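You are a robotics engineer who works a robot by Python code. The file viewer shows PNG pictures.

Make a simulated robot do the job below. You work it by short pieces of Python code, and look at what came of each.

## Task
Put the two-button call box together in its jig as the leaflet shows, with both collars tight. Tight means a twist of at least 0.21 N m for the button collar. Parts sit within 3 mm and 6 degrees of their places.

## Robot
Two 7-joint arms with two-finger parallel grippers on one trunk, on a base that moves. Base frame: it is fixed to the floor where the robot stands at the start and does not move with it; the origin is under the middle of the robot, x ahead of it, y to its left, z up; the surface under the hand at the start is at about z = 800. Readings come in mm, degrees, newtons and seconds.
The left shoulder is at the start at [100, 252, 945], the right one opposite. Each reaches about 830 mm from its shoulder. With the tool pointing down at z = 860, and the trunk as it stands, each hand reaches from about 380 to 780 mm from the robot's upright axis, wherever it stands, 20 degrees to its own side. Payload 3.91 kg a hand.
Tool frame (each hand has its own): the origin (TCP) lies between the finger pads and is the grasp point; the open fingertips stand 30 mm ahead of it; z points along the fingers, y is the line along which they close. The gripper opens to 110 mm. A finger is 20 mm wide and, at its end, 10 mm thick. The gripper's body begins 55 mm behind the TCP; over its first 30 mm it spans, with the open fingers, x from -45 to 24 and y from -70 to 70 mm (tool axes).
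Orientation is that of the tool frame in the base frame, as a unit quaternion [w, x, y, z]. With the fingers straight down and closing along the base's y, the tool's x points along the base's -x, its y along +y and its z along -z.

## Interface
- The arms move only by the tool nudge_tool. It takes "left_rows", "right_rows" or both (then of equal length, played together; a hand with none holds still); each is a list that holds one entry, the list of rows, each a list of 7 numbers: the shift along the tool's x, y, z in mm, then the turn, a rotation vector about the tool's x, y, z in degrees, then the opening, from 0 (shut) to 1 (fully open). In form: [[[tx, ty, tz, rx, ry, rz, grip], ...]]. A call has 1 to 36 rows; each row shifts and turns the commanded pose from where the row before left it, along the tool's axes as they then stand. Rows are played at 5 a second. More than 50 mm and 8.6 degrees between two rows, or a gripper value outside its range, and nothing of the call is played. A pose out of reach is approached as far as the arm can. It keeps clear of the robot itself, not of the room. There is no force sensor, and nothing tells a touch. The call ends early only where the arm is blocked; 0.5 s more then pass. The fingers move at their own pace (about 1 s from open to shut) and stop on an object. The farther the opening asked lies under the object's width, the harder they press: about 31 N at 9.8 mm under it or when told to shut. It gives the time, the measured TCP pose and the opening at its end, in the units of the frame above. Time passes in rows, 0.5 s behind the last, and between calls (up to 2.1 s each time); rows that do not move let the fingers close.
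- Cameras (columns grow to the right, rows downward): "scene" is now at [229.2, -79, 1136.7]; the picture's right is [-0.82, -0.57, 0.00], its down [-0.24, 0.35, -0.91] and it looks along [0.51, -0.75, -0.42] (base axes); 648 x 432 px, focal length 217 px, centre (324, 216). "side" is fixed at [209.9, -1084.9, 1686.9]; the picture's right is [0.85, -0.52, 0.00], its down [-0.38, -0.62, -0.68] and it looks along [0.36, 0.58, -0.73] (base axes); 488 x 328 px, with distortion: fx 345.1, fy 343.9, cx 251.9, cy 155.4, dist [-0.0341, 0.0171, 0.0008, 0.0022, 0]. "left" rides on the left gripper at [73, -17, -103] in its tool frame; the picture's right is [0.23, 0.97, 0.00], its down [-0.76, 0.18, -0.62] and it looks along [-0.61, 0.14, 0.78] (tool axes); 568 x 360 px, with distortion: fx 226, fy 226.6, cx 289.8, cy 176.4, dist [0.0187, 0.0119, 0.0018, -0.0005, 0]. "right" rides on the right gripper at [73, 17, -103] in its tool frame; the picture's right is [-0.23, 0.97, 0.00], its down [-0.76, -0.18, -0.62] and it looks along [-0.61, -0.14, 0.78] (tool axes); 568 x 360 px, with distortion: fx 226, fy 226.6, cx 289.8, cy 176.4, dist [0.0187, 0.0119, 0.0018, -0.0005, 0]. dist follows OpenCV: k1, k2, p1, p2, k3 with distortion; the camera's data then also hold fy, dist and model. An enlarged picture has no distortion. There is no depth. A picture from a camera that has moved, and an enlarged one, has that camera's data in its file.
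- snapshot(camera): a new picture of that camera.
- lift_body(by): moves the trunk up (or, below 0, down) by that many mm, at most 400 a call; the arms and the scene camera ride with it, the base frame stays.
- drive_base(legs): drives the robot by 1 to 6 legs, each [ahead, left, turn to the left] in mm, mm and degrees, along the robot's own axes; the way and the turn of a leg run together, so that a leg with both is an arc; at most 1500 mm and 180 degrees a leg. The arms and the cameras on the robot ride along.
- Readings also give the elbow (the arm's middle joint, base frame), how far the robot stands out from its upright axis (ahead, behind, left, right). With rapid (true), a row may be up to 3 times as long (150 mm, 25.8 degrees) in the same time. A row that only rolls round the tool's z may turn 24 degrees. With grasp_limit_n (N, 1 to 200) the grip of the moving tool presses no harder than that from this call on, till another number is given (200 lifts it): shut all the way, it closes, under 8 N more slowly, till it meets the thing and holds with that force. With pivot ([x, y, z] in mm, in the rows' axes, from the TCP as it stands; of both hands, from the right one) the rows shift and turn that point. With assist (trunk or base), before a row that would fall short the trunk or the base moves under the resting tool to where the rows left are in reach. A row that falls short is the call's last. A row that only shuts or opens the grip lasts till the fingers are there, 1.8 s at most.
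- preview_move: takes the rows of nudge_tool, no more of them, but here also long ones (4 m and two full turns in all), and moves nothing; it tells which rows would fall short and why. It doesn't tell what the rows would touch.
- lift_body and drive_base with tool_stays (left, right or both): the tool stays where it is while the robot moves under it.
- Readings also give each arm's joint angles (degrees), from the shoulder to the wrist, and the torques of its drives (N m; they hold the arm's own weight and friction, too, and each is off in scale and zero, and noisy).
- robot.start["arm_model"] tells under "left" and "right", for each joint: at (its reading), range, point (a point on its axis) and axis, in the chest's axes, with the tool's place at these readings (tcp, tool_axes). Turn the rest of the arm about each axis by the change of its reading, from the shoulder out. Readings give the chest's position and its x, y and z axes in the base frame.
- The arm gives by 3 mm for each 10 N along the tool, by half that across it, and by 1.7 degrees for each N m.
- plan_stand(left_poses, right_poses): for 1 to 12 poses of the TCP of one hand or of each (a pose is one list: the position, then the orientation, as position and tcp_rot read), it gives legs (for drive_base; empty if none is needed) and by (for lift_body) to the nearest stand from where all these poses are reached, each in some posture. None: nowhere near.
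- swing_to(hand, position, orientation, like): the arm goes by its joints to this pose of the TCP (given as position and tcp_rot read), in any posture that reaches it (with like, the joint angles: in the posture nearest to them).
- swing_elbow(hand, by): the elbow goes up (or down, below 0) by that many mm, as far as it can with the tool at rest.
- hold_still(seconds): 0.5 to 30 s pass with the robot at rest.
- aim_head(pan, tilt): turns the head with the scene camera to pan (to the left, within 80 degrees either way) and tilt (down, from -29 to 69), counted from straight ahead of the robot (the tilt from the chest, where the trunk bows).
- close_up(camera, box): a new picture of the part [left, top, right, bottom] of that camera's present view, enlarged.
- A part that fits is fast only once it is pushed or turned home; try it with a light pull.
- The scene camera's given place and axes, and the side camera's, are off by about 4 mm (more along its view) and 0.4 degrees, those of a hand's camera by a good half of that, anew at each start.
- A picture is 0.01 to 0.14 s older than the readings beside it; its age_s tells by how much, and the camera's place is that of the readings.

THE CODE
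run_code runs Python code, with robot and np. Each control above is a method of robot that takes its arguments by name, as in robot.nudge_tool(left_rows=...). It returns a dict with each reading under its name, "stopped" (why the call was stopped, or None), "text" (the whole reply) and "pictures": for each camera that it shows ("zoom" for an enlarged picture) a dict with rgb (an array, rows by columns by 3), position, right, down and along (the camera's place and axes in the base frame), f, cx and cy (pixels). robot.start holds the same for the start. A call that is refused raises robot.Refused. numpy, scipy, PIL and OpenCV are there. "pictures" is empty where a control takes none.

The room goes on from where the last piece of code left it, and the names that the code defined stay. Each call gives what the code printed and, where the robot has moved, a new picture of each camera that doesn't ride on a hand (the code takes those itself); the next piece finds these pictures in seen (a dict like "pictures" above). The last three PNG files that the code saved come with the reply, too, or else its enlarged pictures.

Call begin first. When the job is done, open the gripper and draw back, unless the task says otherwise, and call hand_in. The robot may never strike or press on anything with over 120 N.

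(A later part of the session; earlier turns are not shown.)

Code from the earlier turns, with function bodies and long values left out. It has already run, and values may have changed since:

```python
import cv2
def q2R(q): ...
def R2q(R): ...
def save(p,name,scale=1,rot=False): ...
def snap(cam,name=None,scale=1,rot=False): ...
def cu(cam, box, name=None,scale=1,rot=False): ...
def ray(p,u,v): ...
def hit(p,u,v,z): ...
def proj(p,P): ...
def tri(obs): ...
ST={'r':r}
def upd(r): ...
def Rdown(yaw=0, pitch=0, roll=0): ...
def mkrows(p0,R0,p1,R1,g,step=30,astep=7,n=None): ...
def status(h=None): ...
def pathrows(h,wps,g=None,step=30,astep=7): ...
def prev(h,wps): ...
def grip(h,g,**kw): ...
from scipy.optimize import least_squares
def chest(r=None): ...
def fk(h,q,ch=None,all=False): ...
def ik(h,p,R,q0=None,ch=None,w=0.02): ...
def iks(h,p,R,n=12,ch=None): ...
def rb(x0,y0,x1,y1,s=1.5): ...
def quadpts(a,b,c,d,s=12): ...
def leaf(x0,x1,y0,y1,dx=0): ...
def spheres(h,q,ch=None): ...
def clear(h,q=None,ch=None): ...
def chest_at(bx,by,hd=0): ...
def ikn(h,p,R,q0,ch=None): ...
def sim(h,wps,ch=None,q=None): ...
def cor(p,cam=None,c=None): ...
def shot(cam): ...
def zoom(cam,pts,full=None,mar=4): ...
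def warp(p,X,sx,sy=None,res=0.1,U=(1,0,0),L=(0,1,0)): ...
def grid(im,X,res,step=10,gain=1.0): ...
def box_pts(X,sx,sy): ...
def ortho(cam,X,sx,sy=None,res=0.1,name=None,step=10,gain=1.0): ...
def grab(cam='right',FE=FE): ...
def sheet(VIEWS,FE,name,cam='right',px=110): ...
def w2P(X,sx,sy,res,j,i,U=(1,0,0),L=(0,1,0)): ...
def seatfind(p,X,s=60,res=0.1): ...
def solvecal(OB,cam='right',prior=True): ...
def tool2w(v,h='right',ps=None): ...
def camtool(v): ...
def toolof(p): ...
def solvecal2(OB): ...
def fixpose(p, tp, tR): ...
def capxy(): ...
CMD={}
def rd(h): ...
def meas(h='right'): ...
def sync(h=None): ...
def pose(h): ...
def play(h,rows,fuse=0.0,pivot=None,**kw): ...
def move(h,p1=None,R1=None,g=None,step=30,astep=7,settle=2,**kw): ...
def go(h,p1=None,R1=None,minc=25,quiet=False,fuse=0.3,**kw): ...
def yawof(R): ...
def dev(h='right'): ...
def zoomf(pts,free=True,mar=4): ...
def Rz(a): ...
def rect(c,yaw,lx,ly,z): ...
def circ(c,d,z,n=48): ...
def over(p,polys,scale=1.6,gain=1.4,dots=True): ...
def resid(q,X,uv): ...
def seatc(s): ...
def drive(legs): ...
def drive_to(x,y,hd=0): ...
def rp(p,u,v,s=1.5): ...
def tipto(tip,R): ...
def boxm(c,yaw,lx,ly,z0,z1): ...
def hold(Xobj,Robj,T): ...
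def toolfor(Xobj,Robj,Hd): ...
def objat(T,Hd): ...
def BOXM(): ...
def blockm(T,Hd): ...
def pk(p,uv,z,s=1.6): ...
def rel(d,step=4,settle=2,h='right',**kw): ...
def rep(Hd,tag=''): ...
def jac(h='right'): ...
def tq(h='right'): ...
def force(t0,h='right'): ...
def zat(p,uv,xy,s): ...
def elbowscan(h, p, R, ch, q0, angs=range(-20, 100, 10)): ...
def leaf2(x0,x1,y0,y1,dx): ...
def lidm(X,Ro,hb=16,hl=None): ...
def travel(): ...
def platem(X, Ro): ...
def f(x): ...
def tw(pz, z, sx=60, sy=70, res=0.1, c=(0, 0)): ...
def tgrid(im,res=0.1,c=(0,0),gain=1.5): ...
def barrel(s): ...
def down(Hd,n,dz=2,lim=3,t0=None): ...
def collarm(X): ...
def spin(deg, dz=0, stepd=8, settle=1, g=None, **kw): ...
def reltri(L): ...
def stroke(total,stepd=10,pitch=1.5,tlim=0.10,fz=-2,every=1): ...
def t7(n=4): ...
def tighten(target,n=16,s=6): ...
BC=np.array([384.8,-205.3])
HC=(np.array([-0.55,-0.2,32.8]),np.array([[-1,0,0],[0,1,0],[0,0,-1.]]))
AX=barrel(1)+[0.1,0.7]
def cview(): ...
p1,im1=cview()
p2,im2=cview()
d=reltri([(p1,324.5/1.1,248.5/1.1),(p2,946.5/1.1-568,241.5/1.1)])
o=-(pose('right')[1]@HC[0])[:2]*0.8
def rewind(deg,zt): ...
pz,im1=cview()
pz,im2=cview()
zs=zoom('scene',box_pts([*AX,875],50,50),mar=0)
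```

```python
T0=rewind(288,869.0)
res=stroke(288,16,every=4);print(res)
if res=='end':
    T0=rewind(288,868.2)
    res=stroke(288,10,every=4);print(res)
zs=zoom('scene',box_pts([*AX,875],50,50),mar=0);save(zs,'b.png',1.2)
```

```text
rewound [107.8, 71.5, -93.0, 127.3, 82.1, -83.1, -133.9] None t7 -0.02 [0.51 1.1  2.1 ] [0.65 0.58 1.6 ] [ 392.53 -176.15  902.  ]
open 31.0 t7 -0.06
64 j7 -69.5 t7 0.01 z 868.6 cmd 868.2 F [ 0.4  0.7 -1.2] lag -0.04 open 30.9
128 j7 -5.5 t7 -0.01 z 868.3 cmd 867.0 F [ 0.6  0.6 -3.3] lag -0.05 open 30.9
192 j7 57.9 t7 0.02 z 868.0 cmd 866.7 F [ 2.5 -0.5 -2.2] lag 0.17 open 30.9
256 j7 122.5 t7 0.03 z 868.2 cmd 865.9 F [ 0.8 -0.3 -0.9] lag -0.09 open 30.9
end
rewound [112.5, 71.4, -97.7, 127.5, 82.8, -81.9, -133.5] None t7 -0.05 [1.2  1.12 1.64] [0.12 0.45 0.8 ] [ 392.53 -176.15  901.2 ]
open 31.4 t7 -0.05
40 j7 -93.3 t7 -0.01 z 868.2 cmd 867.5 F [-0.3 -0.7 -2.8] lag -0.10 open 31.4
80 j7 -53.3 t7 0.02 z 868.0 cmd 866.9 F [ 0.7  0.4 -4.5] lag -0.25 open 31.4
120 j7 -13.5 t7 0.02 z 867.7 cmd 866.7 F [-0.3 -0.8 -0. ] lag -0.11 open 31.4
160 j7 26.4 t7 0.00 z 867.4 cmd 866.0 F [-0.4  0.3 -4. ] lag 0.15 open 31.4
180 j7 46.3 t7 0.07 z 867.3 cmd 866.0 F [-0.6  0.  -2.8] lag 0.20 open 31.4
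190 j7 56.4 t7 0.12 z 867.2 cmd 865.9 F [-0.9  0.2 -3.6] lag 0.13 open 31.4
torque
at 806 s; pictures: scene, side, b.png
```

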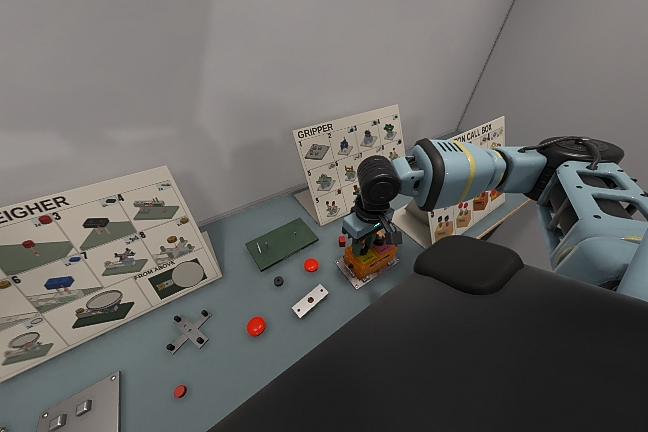

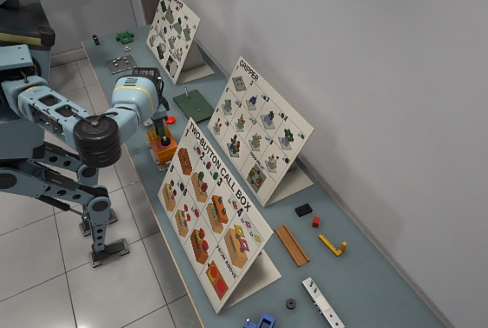

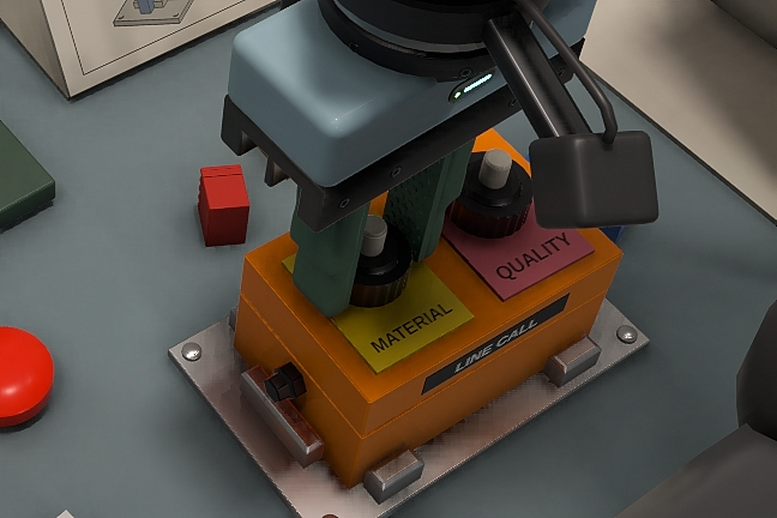

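```python
grip('right',0,grasp_limit_n=200)
za=zoomf(tool2w(box_pts([0,0,25],40,44)),mar=2)
for i in range(10):
    F=force(T0);dzc=0.5 if F[2]>-0.5 else 0
    r=spin(6,dz=dzc,stepd=3,settle=1);t=tq()[6];print(r['right_joint angles'][6],t,force(T0).round(1),r['right_opening'])
    if t>=0.31: break
zb=zoomf(tool2w(box_pts([0,0,25],40,44)),mar=2)
save(np.hstack([tgrid(tw(p,22,46,44,0.08),0.08,gain=2.3) for p in (za,zb)]),'a.png')
```

```text
62.1 0.14 [-0.7  0.1 -3.6] 30.8
68.1 0.2 [-0.9 -0.2 -2.6] 30.8
73.8 0.21 [-1.  -0.5 -3.1] 30.8
80.0 0.29 [-1.5 -0.6 -3.1] 30.8
85.8 0.33 [-1.4 -0.8 -3. ] 30.8
at 810 s; pictures: scene, side, a.png
```

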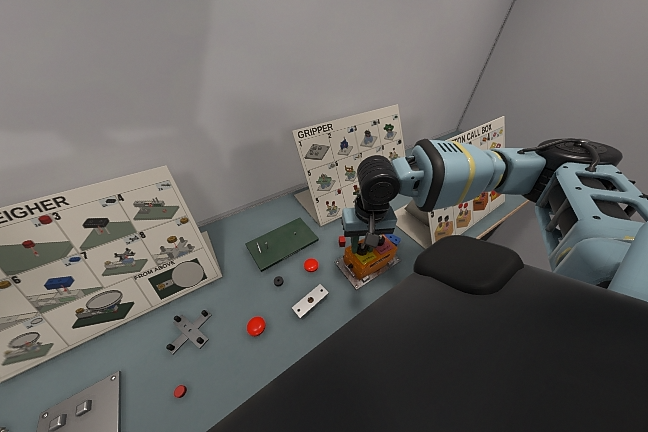

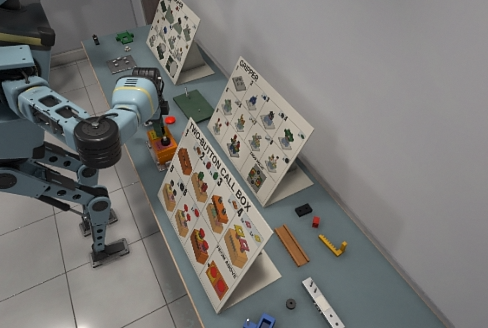

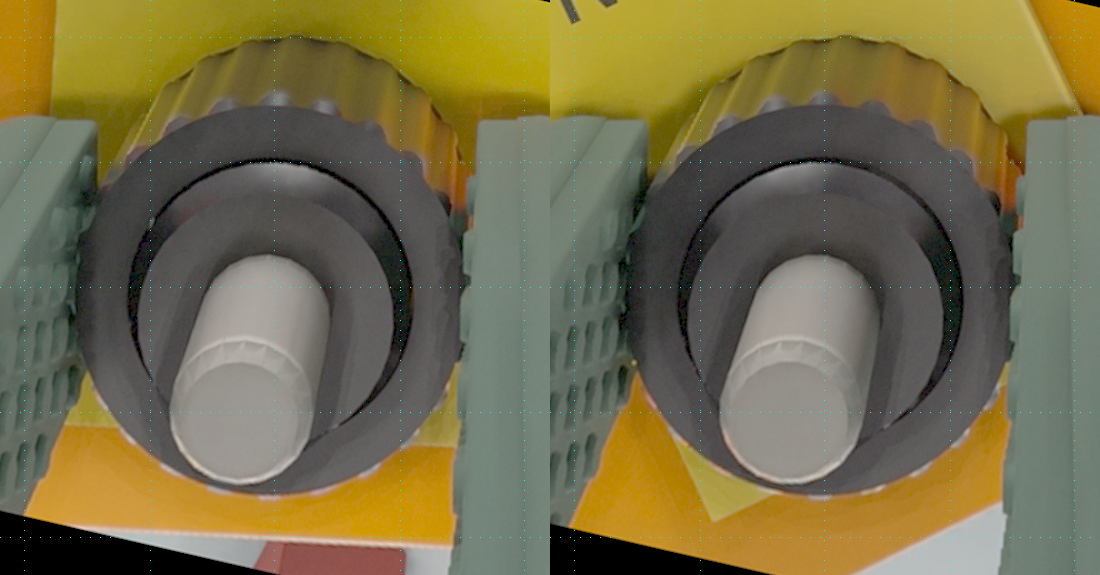

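```python
grip('right',44/110);rel([0,0,10],step=3);rel([0,0,45],step=12,fuse=0.5);grip('right',1)
go('right',[392,-205,955],Rdown(0,0))
pz=zoomf(box_pts([386,-205,865],80,125));X=[386,-205,866.5]
save(grid(warp(pz,X,84,130,0.15),X,0.15,10,1.3),'b.png')
go('right',[440,-90,960],Rdown(0,0))
go('right',[455,-62,890],Rdown(0,0))
KV=[zoomf(box_pts([460,-62,808],56,56))]
go('right',[430,-62,875],Rdown(0,32))
KV.append(zoomf(box_pts([460,-62,808],56,56)))
save(np.hstack([over(p,[],1.0,1.5) for p in KV]),'a.png',1.1)
```

```text
at [ 391.85 -204.91  954.93] clear (97, 'call', 'rail') q [111.9, 76.7, -83.6, 127.6, 90.5, -92.0, 50.9]
at [440.06 -89.62 959.96] clear (100, 'call', 'fore') q [113.6, 53.8, -84.7, 120.3, 90.2, -93.3, 66.5]
at [455.11 -62.14 889.56] clear (73, 'call', 'upper') q [107.3, 48.0, -89.7, 115.4, 81.9, -86.6, 67.7]
at [429.81 -61.94 874.98] clear (87, 'call', 'upper') q [100.3, 54.9, -96.4, 138.6, 36.9, -82.4, 89.3]
at 821 s; pictures: scene, side, b.png, a.png
```

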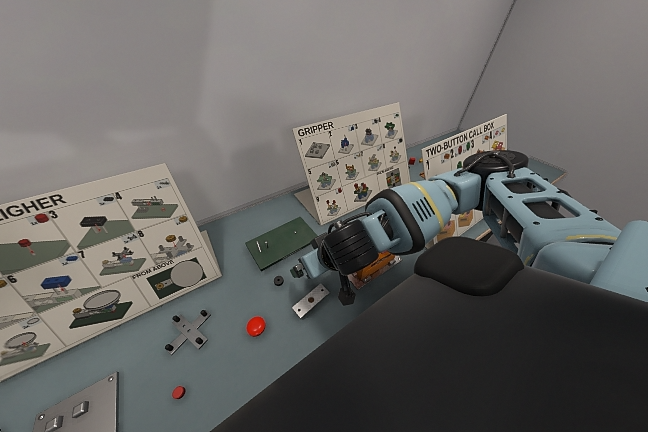

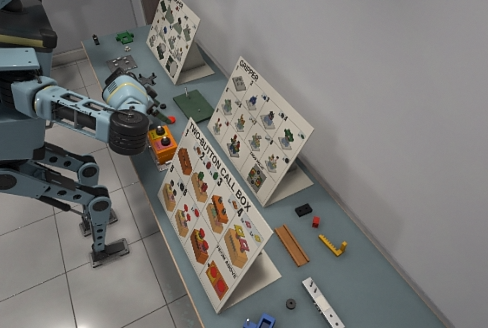

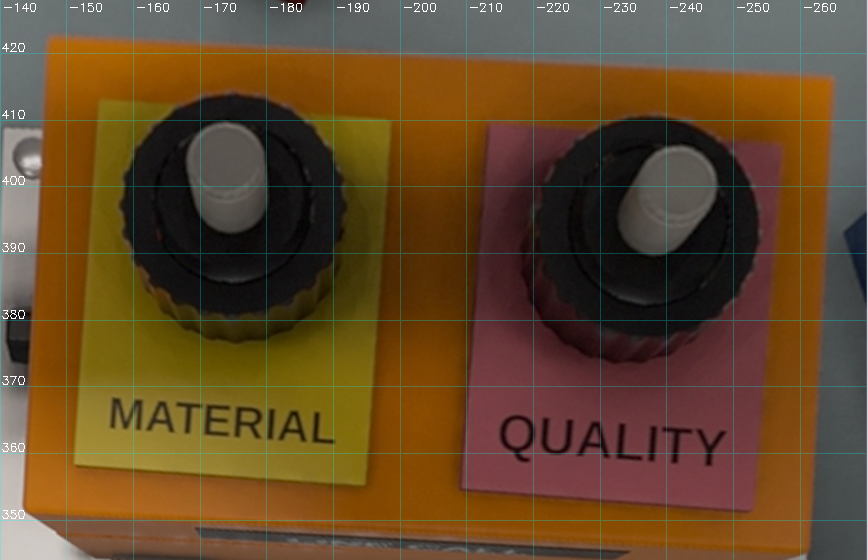

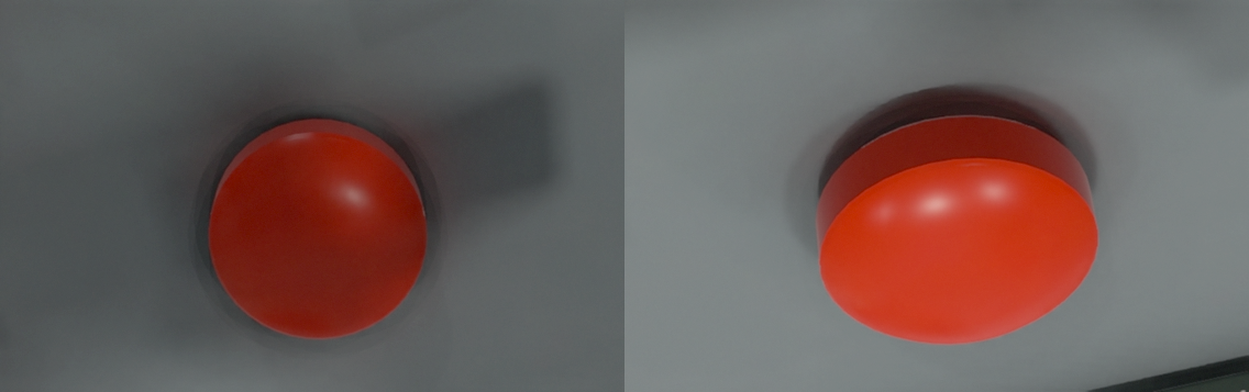

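```python
TOP=[(0,315,133),(0,209.5,238),(0,427,240),(0,320,338),(1,970,158),(1,820,262),(1,1098,238)];BOT=[(0,315,119),(1,970,115)]
def f(x):
    out=[];dv=x[5:].reshape(2,3)
    for L,z in ((TOP,x[3]),(BOT,x[4])):
        for i,u,v in L:
            P=hit(KV[i],(u+.5)/1.1-568*i,(v+.5)/1.1,z+dv[i,2]);out.append((np.linalg.norm(P[:2]-x[:2]-dv[i,:2])-x[2])/0.15)
    return np.r_[out,x[5:]/0.35]
s=least_squares(f,np.r_[460,-62,20,812,805,np.zeros(6)]);print(s.x,f(s.x),np.sqrt(np.diag(np.linalg.inv(s.jac.T@s.jac)))[:5])
Kc=s.x[:2].copy();Kr,Kt,Kb=s.x[2:5]
save(np.hstack([over(p,[circ(Kc,2*Kr,Kt),circ(Kc,2*Kr,Kb)],1.0,1.5) for p in KV]),'a.png',1.1)
```

```text
[462.87 -63.5   20.   810.86 803.81   0.07   0.18  -0.06  -0.07  -0.18   0.06] [-0.89  0.29  0.52 -0.79 -0.04  0.56  0.33  0.05 -0.01  0.19  0.51 -0.18 -0.19 -0.51  0.18] [0.65 0.28 0.12 0.83 0.86]
at 821 s; pictures: a.png
```

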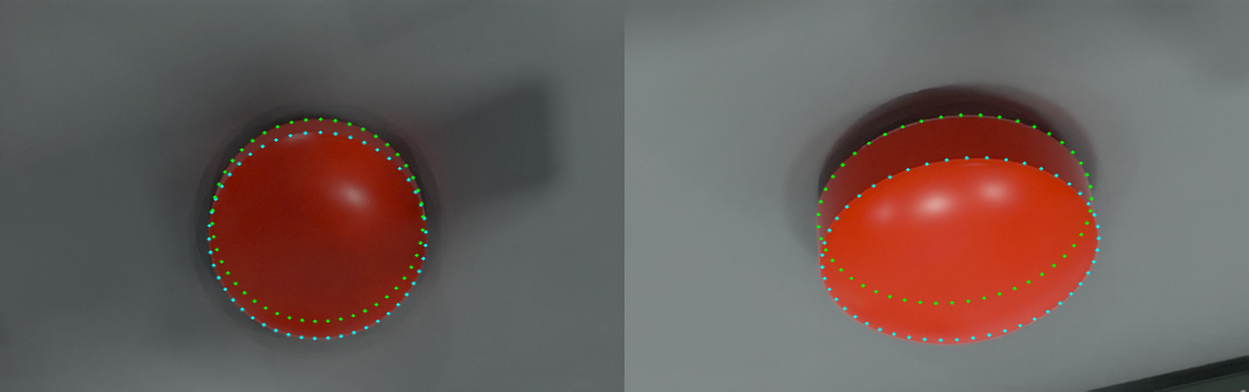

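```python
R=Rdown(0)
go('right',[455,-62,890],R)
grip('right',52/110)
go('right',tipto([*Kc,822],R),R,step=10)
pz=zoomf(box_pts([*Kc,808],50,66));im1=over(pz,[circ(Kc,40,811),circ(Kc,40,804)],1.0,1.5)
def redfit(pz,X,sx=54,res=0.1,U=(1,0,0),L=(0,1,0)):
    im=cv2.GaussianBlur(warp(pz,X,sx,sx,res,U,L).astype(float),(0,0),1);m=((im[...,0]>1.9*im[...,1])&(im[...,0]>1.9*im[...,2])&(im[...,0]>35)).astype(np.uint8)
    c=max(cv2.findContours(m,cv2.RETR_EXTERNAL,cv2.CHAIN_APPROX_NONE)[0],key=len)[:,0]
    return np.array([w2P(X,sx,sx,res,j,i,U,L) for j,i in c])
P=redfit(pz,[*Kc,811]);far=P[P[:,0]>Kc[0]+2]
s=least_squares(lambda x:np.linalg.norm(far[:,:2]-x[:2],axis=1)-x[2],[*Kc,20],loss='soft_l1',f_scale=0.2);print(s.x)
save(im1,'a.png',1.2)
```

```text
at [455.08 -62.03 890.4 ] clear (72, 'call', 'upper') q [108.2, 47.8, -90.3, 115.4, 82.3, -86.7, 67.7]
at [462.73 -63.68 852.05] clear (64, 'call', 'upper') q [104.2, 46.8, -91.8, 112.1, 78.2, -83.3, 65.9]
[462.29 -63.43  20.19]
at 824 s; pictures: scene, side, a.png
```

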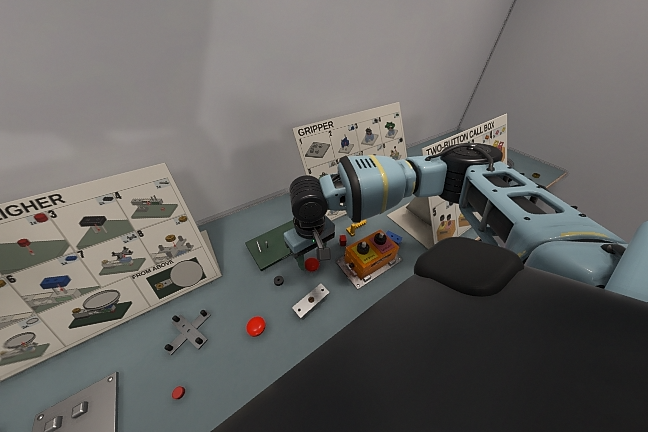

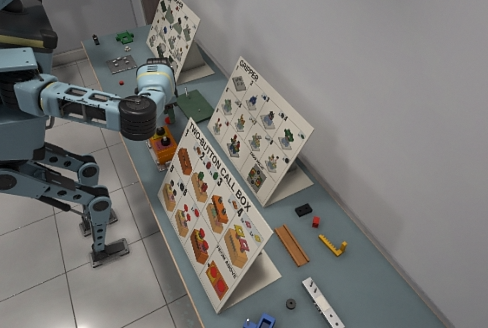

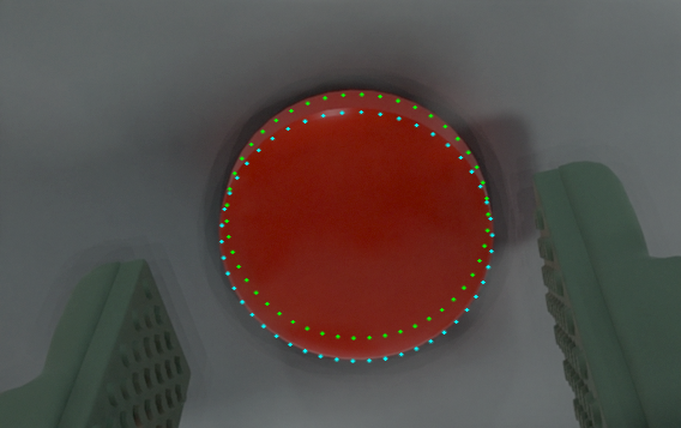

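```python
def pickcap(Kc,y0=0):
    R=Rdown(y0)
    go('right',tipto([*Kc,802.5],R),R,step=5,fuse=0,quiet=True)
    grip('right',44/110);r=grip('right',0,grasp_limit_n=6);print(r['right_opening'])
    grip('right',48/110,grasp_limit_n=200)
    spin(90,settle=2)
    grip('right',44/110);r=grip('right',0,grasp_limit_n=6);print(r['right_opening']);r=grip('right',0,grasp_limit_n=200);print(r['right_opening'],dev())
    zt=meas()[0][2]
    rel([0,0,15],step=3);rel([0,0,40],step=10,fuse=0.3);print(ST['r']['right_opening'],zt)
    pz=zoomf(tool2w(box_pts([0,0,22],54,60)));tp,tR=pz['tool']
    P=(redfit(pz,tp+tR@[0,0,21],54,0.1,tR[:,0],-tR[:,1])-tp)@tR;far=P[(P[:,0]<-4)&(np.abs(P[:,1])<17)]
    s=least_squares(lambda x:np.linalg.norm(far[:,:2]-x[:2],axis=1)-x[2],[0,0,20],loss='soft_l1',f_scale=0.2);print('top circle on plane 21',s.x,'x range',P[:,0].min(),P[:,0].max())
    save(tgrid(tw(pz,21,56,56,0.09),0.09,gain=1.5),'a.png')
Kc=np.array([462.0,-63.4]);pickcap(Kc)
```

```text
39.4
39.3
38.8 (array([-0.22,  0.99,  0.1 ]), array([-0.03, -0.1 , -0.1 ]))
38.8 832.6008853042812
top circle on plane 21 [-1.25 -0.4  19.3 ] x range -20.55 22.14999999999999
at 835 s; pictures: scene, side, a.png
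```

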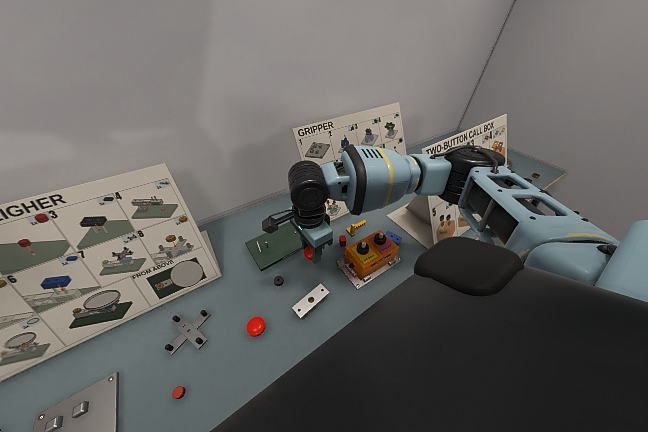

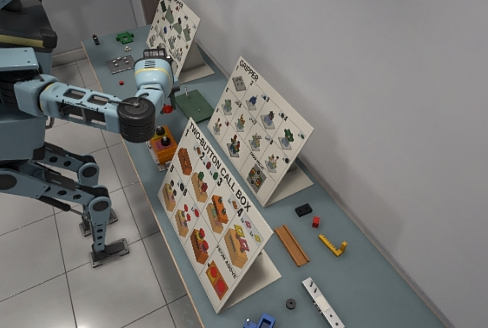

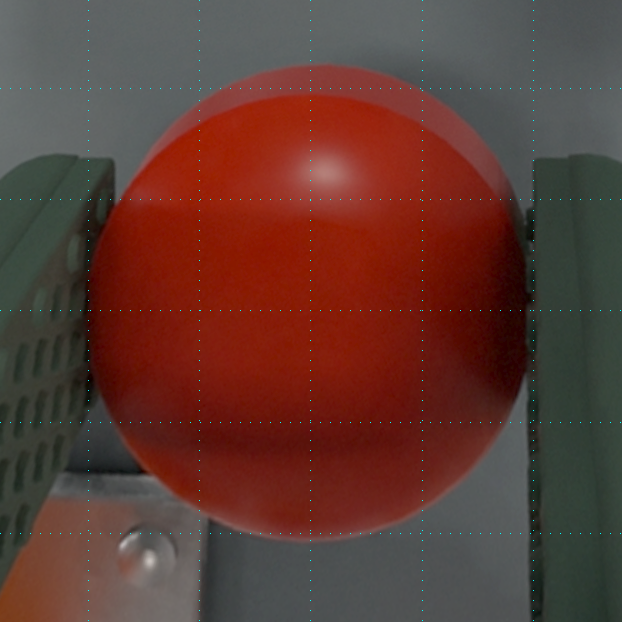

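```python
HK=(np.array([-0.2,-0.15,32.6]),np.array([[-1,0,0],[0,1,0],[0,0,-1.]]))
go('right',[440,-90,970],Rdown(-90))
def stemviews(AX):
    V=[]
    for yw in (0,-90):
        R=Rdown(yw);go('right',np.r_[AX,950]-R[:,0]*22,R,quiet=True)
        V.append(zoomf(box_pts([*AX,888],36,36),mar=1))
    save(np.hstack([grid(warp(p,[*AX,894.5],30,30,0.06),[*AX,894.5],0.06,5,1.5) for p in V]),'a.png')
    return V
AX=barrel(-1);print(AX)
SV=stemviews(AX)
```

```text
at [440.16 -90.   969.99] clear (95, 'call', 'upper') q [109.4, 53.4, -77.9, 120.4, 89.5, -97.7, 156.6]
[ 389.27 -234.57]
at 843 s; pictures: scene, side, a.png
```

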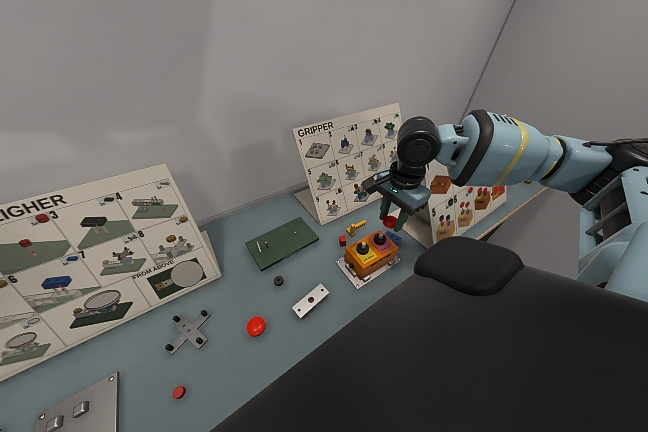

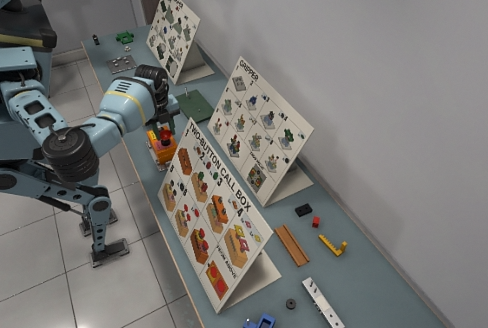

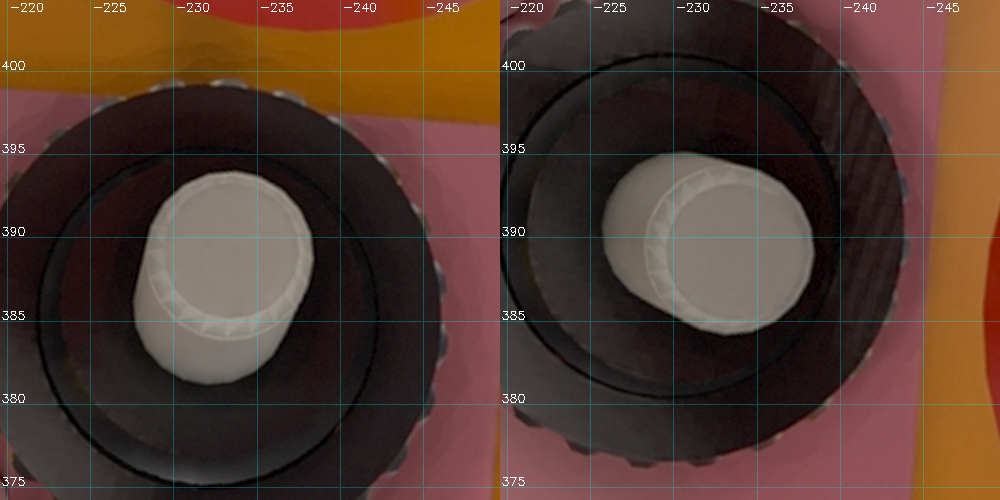

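```python
AX=np.array([389.15,-233.65])
go('right',*toolfor([*AX,915],Rz(-90),HK),step=8)
go('right',*toolfor([*AX,898],Rz(-90),HK),step=5,fuse=0);print(dev());T0=tq()
pz=zoomf(box_pts([*AX,885],50,56),mar=2);X,Ro=objat(pz['tool'],HK)
im1=over(pz,[circ(X,32,879.2,48),circ(X,40,X[2]+4.5,48)],1.0,1.8)
down(HK,10,1.5,3)
zs=zoom('scene',box_pts([*AX,890],50,50),mar=0);save(zs,'b.png',1.2);save(im1,'a.png',1.4)
```

```text
at [ 389.36 -233.36  947.46] clear (93, 'call', 'body') q [103.8, 80.2, -77.1, 126.3, 88.4, -91.8, 135.6]
at [ 389.3  -233.45  930.6 ] clear (89, 'call', 'body') q [101.7, 80.3, -78.2, 126.1, 86.3, -89.4, 135.4]
(array([0.44, 0.66, 0.38]), array([-0.14, -0.1 ,  0.08]))
896.5 897.3 [0.23 0.9  0.5 ]
895.0 894.7 [0.04 0.56 0.44]
893.5 893.4 [0.14 0.79 0.17]
892.0 892.3 [0.12 0.75 0.38]
890.5 890.4 [-0.01  0.69  0.59]
889.0 888.3 [-0.05  0.56  0.49]
887.5 888.5 [-0.2   0.51  1.11]
886.0 886.0 [-0.13  0.46  0.66]
884.5 883.6 [-0.14  0.61  0.75]
883.0 883.0 [-0.02  0.92 -1.66]
at 854 s; pictures: scene, side, b.png, a.png
```

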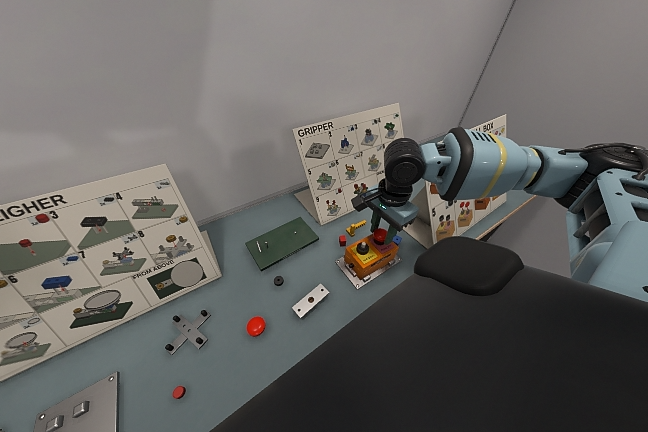

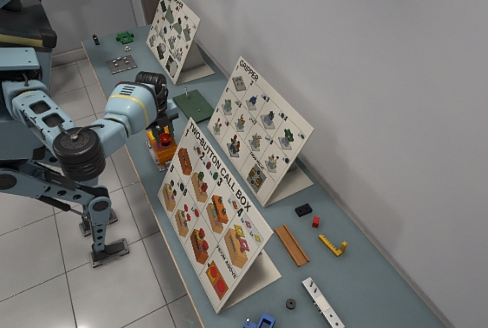

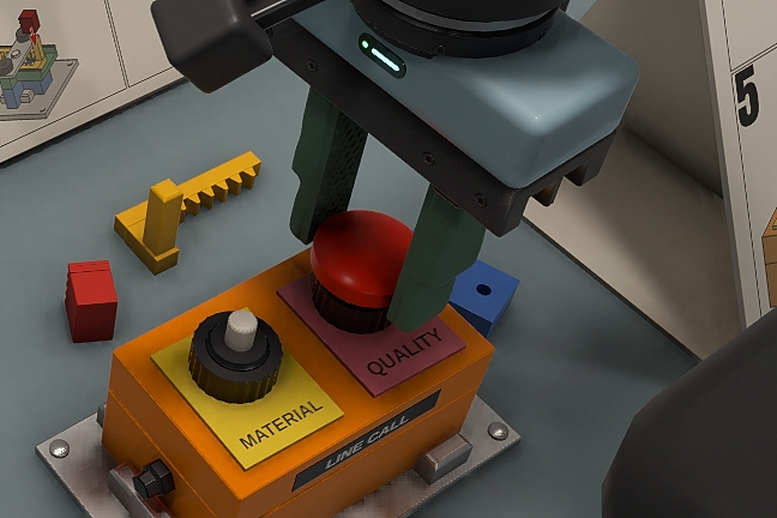

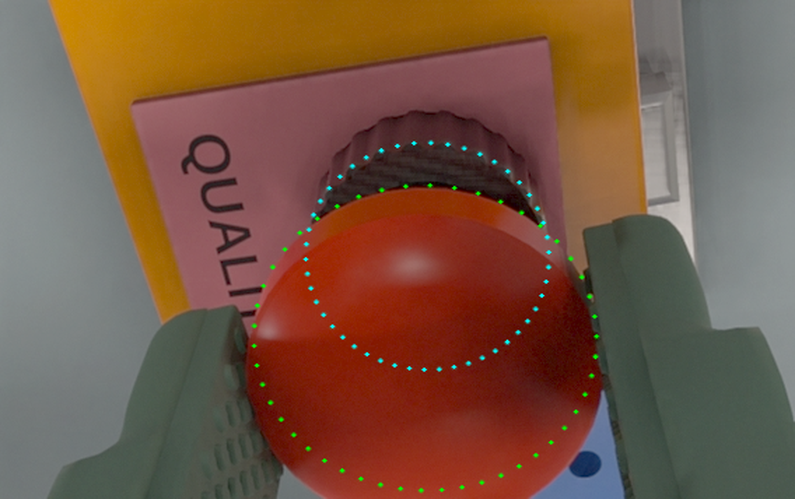

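```python
def pushhome(Hd,Fmax=29,n=9):
    for i in range(n):
        rel([0,0,-2],step=1);F=force(T0);d,a=dev();z=objat(pose('right'),Hd)[0][2];print(z.round(1),(z+d[2]).round(1),a,F,tq()[4:])
        if F[2]<-Fmax: break
    return z,z+d[2]
def lifttest(Hd,z,zm,lift=4.5):
    rel([0,0,zm-z-0.3],step=3);print('unloaded',force(T0),objat(meas(),Hd)[0][2])
    z1=zoom('scene',box_pts([*BC,850],80,125),mar=0)
    rel([0,0,lift],step=1);print('lifted',force(T0),objat(meas(),Hd)[0][2])
    z2=zoom('scene',box_pts([*BC,850],80,125),mar=0)
    save(np.hstack([z1['rgb'][30:,100:500],z2['rgb'][30:,100:500]]),'b.png',1.5)
    rel([0,0,-lift-1.5],step=1);print(force(T0));rel([0,0,1.2],step=1);print(force(T0))
z,zm=pushhome(HK)
lifttest(HK,z,zm)
```

```text
881.0 882.9 [-0.15  0.01  0.2 ] [ 0.38  1.28 -6.59] [ 0.08  0.16 -0.03]
879.0 883.0 [-0.15  0.09  0.18] [  0.93   1.88 -11.08] [ 0.    0.38 -0.04]
877.0 882.9 [-0.17  0.05  0.18] [  1.51   2.33 -15.38] [-0.01  0.48 -0.02]
875.0 882.9 [-0.21 -0.03  0.18] [  1.46   2.07 -17.64] [ 0.    0.64 -0.05]
873.0 882.6 [-0.31 -0.18  0.08] [  2.05   2.56 -21.93] [ 0.01  0.77 -0.04]
871.0 881.7 [-0.28 -0.44  0.  ] [  2.64   2.93 -25.08] [-0.04  0.73 -0.1 ]
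869.0 880.0 [-0.37 -0.26  0.01] [  3.09   2.93 -25.85] [-0.08  0.78 -0.13]
867.0 876.8 [-0.03 -0.44 -0.07] [  1.48   0.8  -25.36] [-0.05  0.46 -0.09]
865.0 875.3 [ 0.08 -0.64 -0.18] [  1.83   1.29 -25.77] [-0.17  0.37 -0.13]
unloaded [-1.79 -1.57 -1.88] 875.461063796088
lifted [-0.38 -0.03  2.43] 878.4799337103258
[ 0.54  0.45 -5.5 ]
[ 0.01  0.55 -2.64]
at 868 s; pictures: scene, side, b.png
```

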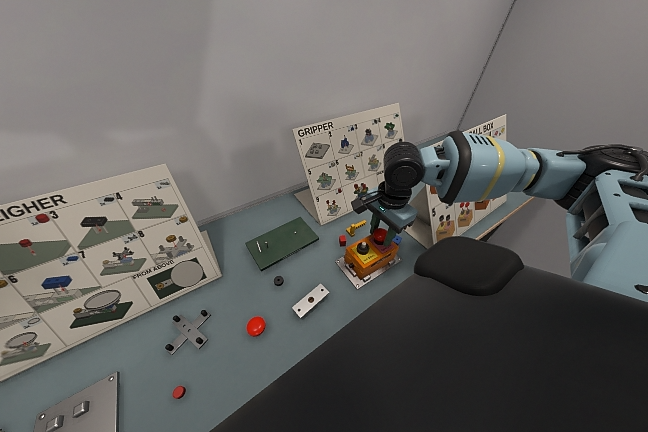

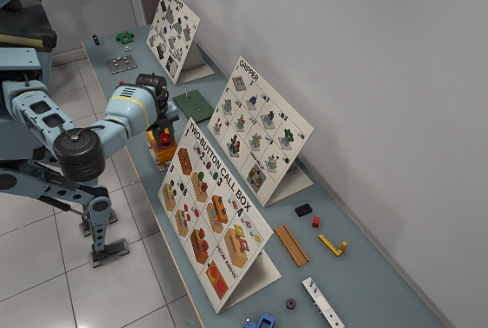

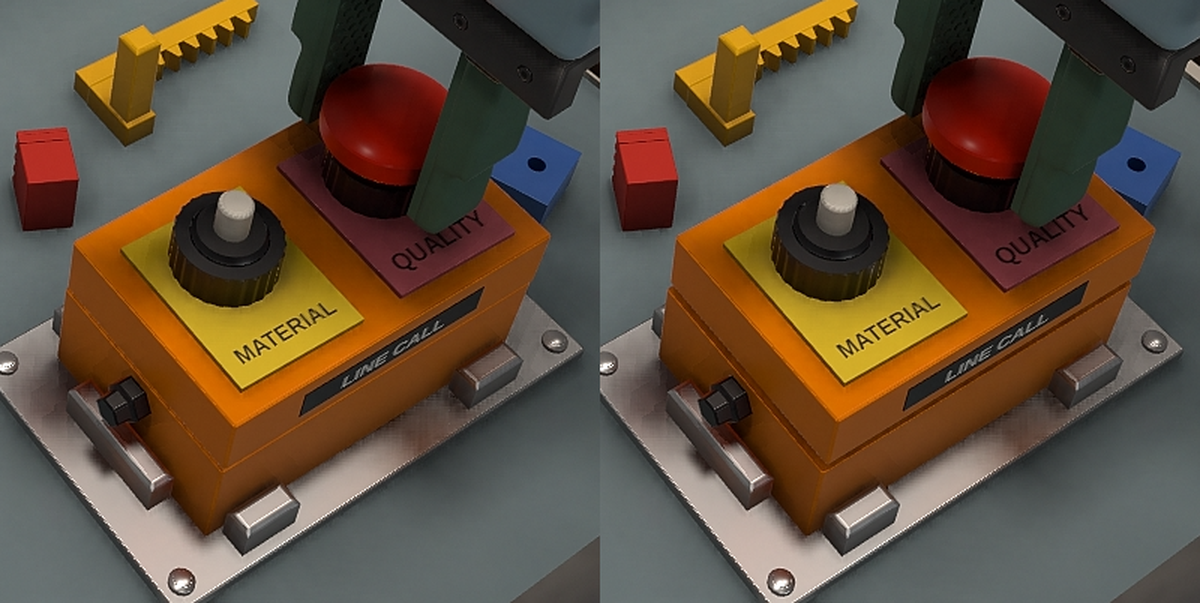

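```python
grip('right',52/110);rel([0,0,15],step=4);rel([0,0,40],step=12,fuse=0.5);grip('right',1)
go('right',[385,-150,960],Rdown(-90,10))
go('right',[385,-120,915],Rdown(-70,33))
pz=zoomf(np.vstack([box_pts([385,-160,845],80,40),box_pts([385,-160,880],80,40)]),mar=2);save(over(pz,[],1.7,1.5),'a.png')
zs=zoom('scene',box_pts([*BC,850],80,125),mar=0);save(zs,'b.png',1.4)
```

```text
at [ 384.97 -150.12  959.97] clear (123, 'call', 'fore') q [107.5, 63.2, -79.4, 132.0, 85.1, -103.8, 157.8]
at [ 385.12 -120.15  914.95] clear (84, 'call', 'upper') q [117.3, 45.2, -106.2, 135.0, 68.4, -109.7, 159.8]
at 875 s; pictures: scene, side, a.png, b.png
```

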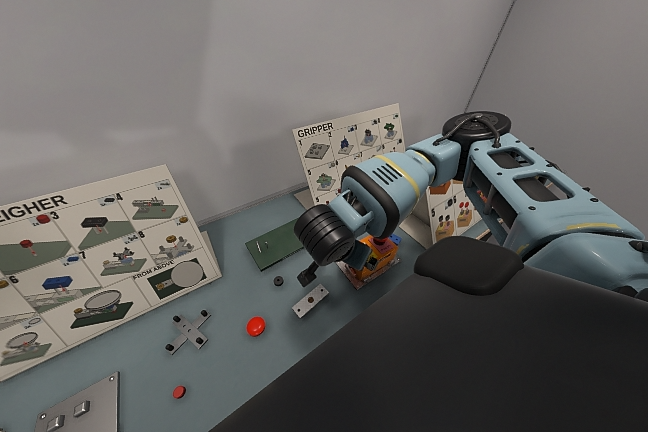

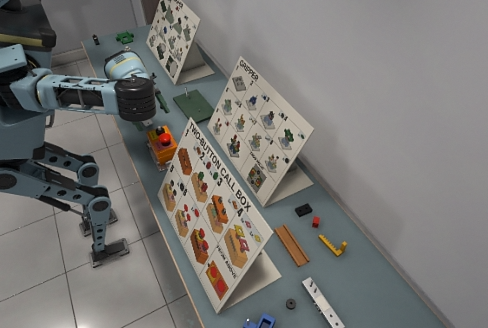

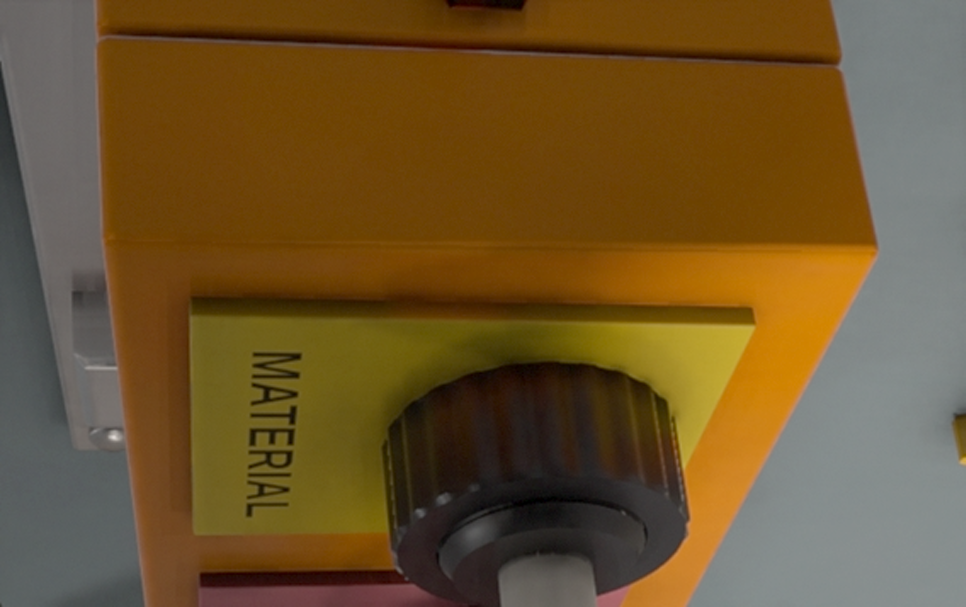

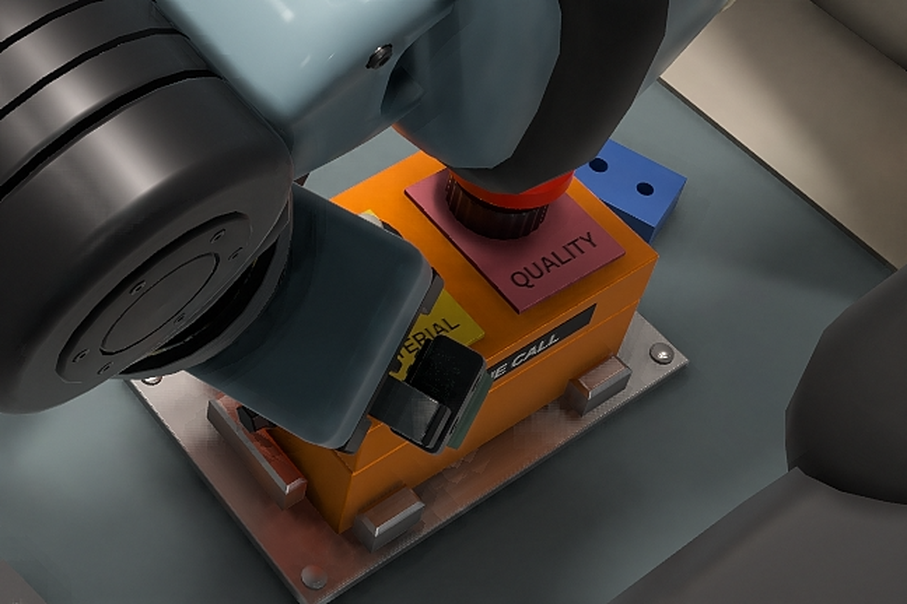

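```python
go('right',[385,-150,970],Rdown(-80,10))
grip('right',61/110)
R=Rdown(-93)
go('right',[385,-204.5,960],R)
pz=zoomf(box_pts([386,-205,865],80,110));X=[386,-205,865]
save(grid(warp(pz,X,84,130,0.15),X,0.15,10,1.3),'b.png')
go('right',tipto([385,-204.5,875],R),R,step=10)
pz=zoomf(box_pts([386,-205,865],90,60));save(over(pz,[tool2w(rect([0,s*35.5],0,20,10,40)) for s in(-1,1)],1.5),'a.png')
```

```text
at [ 385.06 -149.93  970.1 ] clear (138, 'call', 'fore') q [121.3, 64.1, -92.9, 133.1, 87.6, -98.0, 148.6]
at [ 384.92 -204.51  959.74] clear (122, 'call', 'fore') q [118.2, 77.4, -91.0, 128.9, 91.0, -90.6, 144.3]
at [ 385.21 -204.55  904.9 ] clear (104, 'call', 'fore') q [111.2, 76.8, -94.2, 128.1, 83.5, -83.8, 144.4]
at 880 s; pictures: scene, side, b.png, a.png
```

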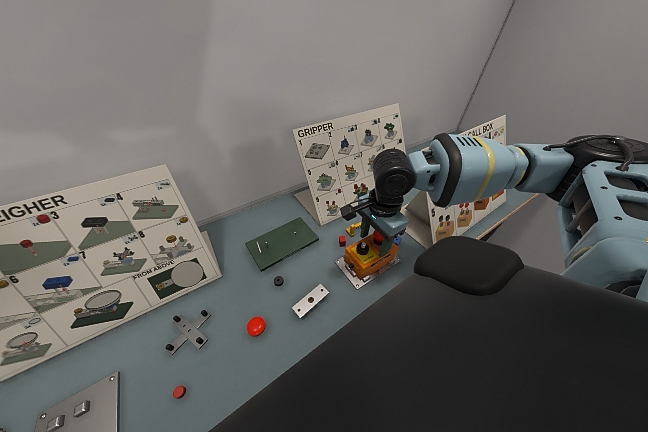

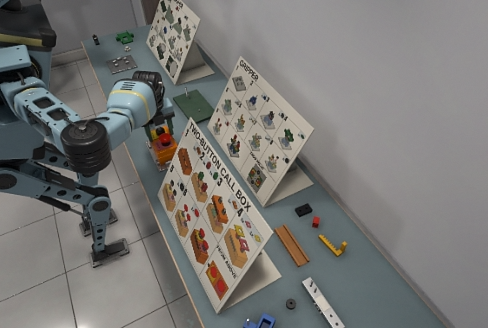

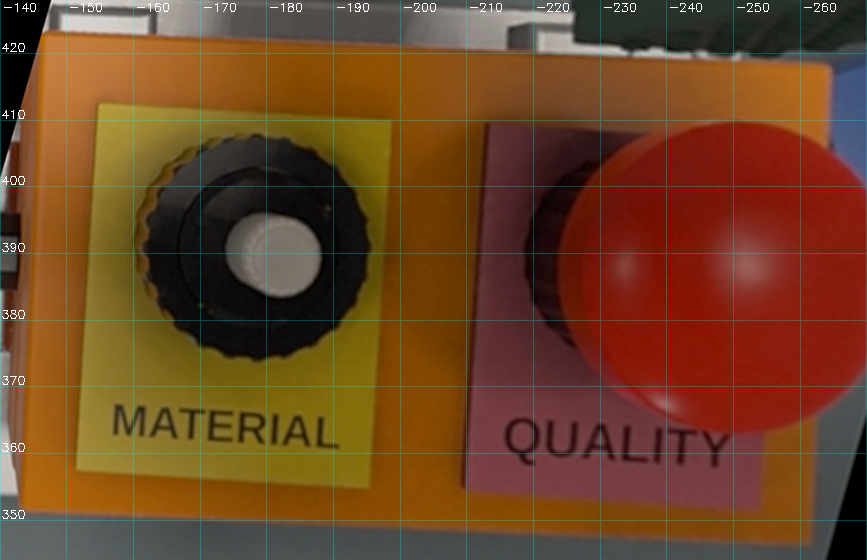

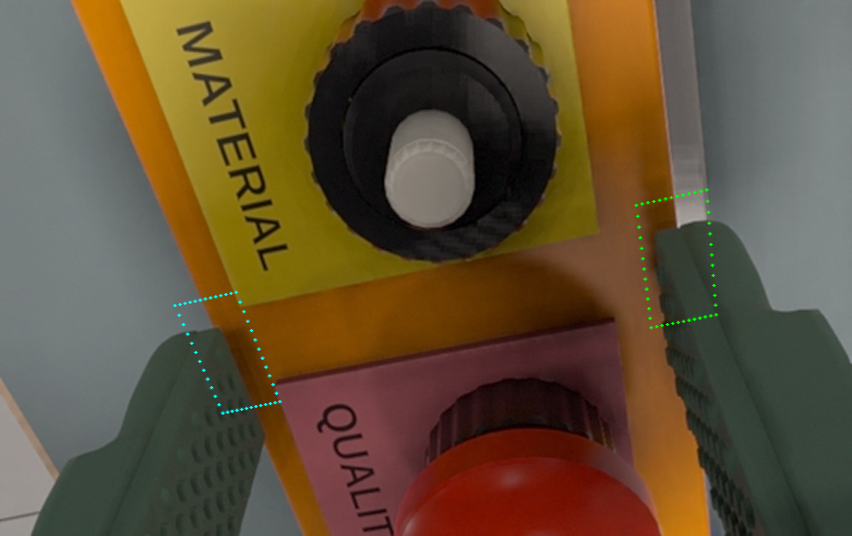

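```python
grip('right',62/110)
rel([-0.6,0,-7],step=2);T0=tq();HT=(np.array([0,0,30.]),np.eye(3))
for i in range(16):
    rel([0,0,-2],step=1);F=force(T0);d,a=dev();z=pose('right')[0][2]-30;print(z.round(1),(z+d[2]).round(1),d[:2],a,F,tq()[4:],ST['r']['right_opening'])
    if F[2]<-50 or ST['r']['stopped']: break
upd(robot.hold_still(seconds=1.0));print(force(T0))
zs=zoom('scene',box_pts([*BC,850],80,125),mar=0);save(zs,'b.png',1.2)
rel([0,0,870-(pose('right')[0][2]-30)],step=3);print(force(T0),dev())
```

```text
865.9 866.2 [-0.56  0.26] [-0.06 -0.   -0.01] [-0.07  0.07  0.41] [ 0.   -0.02 -0.04] 61.0
863.9 864.6 [ 0.26 -0.17] [-0.03 -0.05  0.04] [-1.01  0.25 -1.64] [ 0.17  0.07 -0.04] 60.9
861.9 864.5 [ 0.27 -0.16] [-0.01 -0.06  0.04] [ 0.21  1.15 -7.15] [ 0.06  0.19 -0.03] 60.9
859.9 864.4 [ 0.28 -0.08] [-0.04 -0.07  0.04] [  1.08   1.72 -12.25] [ 0.03  0.41 -0.02] 60.9
857.9 864.4 [ 0.34 -0.05] [-0.06 -0.08  0.04] [  1.55   2.27 -16.48] [-0.02  0.57 -0.03] 60.9
855.9 864.4 [0.35 0.03] [-0.08 -0.09  0.04] [  2.37   2.93 -21.55] [-0.03  0.77 -0.03] 60.9
853.9 864.3 [0.36 0.15] [-0.11 -0.1   0.05] [  2.81   3.56 -26.  ] [-0.05  0.96 -0.03] 60.9
851.9 864.2 [0.21 0.08] [-0.26  0.04  0.24] [  3.97   4.64 -30.94] [-0.15  1.21 -0.03] 60.9
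849.9 864.3 [0.16 0.08] [-0.2   0.    0.27] [  3.32   3.21 -33.08] [-0.14  0.92 -0.07] 60.9
847.9 864.2 [0.21 0.19] [-0.3   0.03  0.3 ] [  5.36   5.96 -38.08] [-0.14  1.53 -0.01] 60.9
845.9 864.3 [0.52 0.75] [-0.2  -0.11  0.21] [  4.51   4.44 -42.01] [-0.18  1.24  0.  ] 60.9
843.9 864.2 [0.54 0.83] [-0.21 -0.11  0.24] [  5.1    5.13 -46.72] [-0.22  1.42  0.  ] 60.9
841.9 864.2 [0.62 0.81] [-0.23 -0.12  0.27] [  5.7    5.61 -51.26] [-0.26  1.59  0.02] 60.9
[  5.93   5.73 -51.46]
[ 0.03 -0.27  0.8 ] (array([ 0.45, -0.11,  0.35]), array([-0.05, -0.04, -0.14]))
at 897 s; pictures: scene, side, b.png
```

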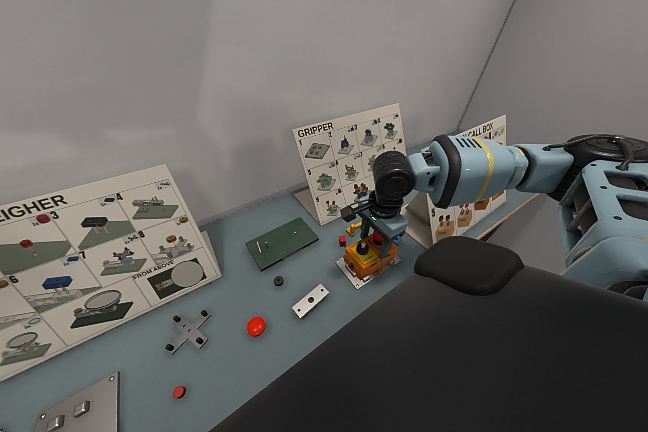

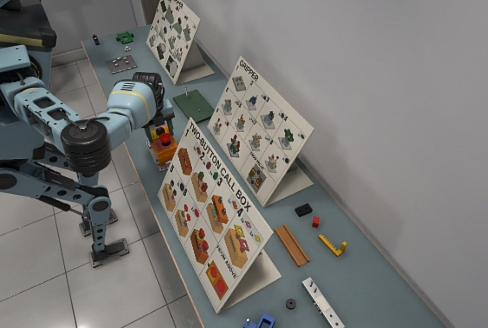

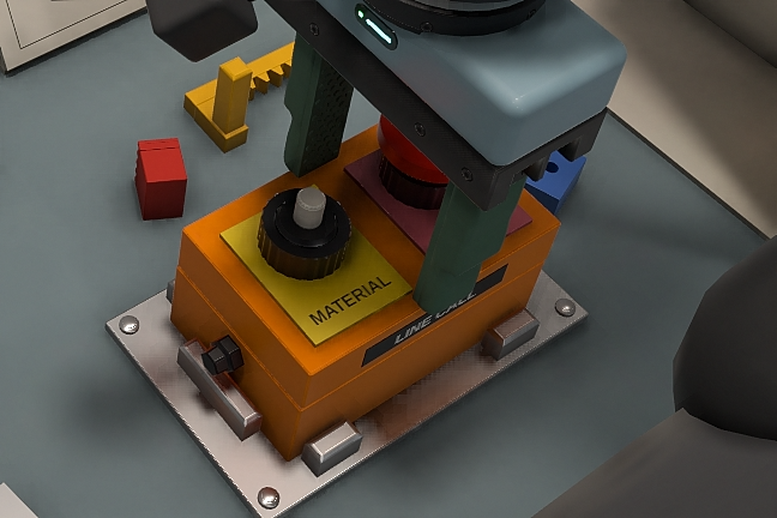

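```python
grip('right',86/110)
R=Rdown(-92.4)
go('right',tipto([384.6,-204.5,870],R),R,step=3)
go('right',tipto([384.6,-204.5,848.5],R),R,step=5,fuse=0);T0=tq()
grip('right',76/110);grip('right',0,grasp_limit_n=15);print(ST['r']['right_opening'],force(T0))
def seamtest(lift=5.5):
    z1=zoom('scene',box_pts([*BC,845],80,125),mar=0);z0=meas()[0][2]
    rel([0,0,lift],step=1,settle=4);print('lifted',force(T0),meas()[0][2]-z0)
    z2=zoom('scene',box_pts([*BC,845],80,125),mar=0)
    save(np.hstack([z1['rgb'][100:,100:500],z2['rgb'][100:,100:500]]),'b.png',1.5)
    rel([0,0,-lift-2],step=1);print(force(T0),meas()[0][2]-z0)
seamtest()
```

```text
at [ 384.83 -204.38  900.1 ] clear (102, 'call', 'fore') q [112.4, 76.8, -96.4, 128.2, 82.9, -82.7, 144.4]
at [ 384.6 -204.5  878.5] clear (96, 'call', 'fore') q [109.7, 76.3, -97.5, 127.4, 80.2, -80.1, 144.7]
72.9 [ 0.29  0.62 -1.03]
lifted [0.34 0.61 1.4 ] 4.565517930068381
[ 0.56  0.99 -4.9 ] 0.21007935954980894
at 905 s; pictures: scene, side, b.png
```

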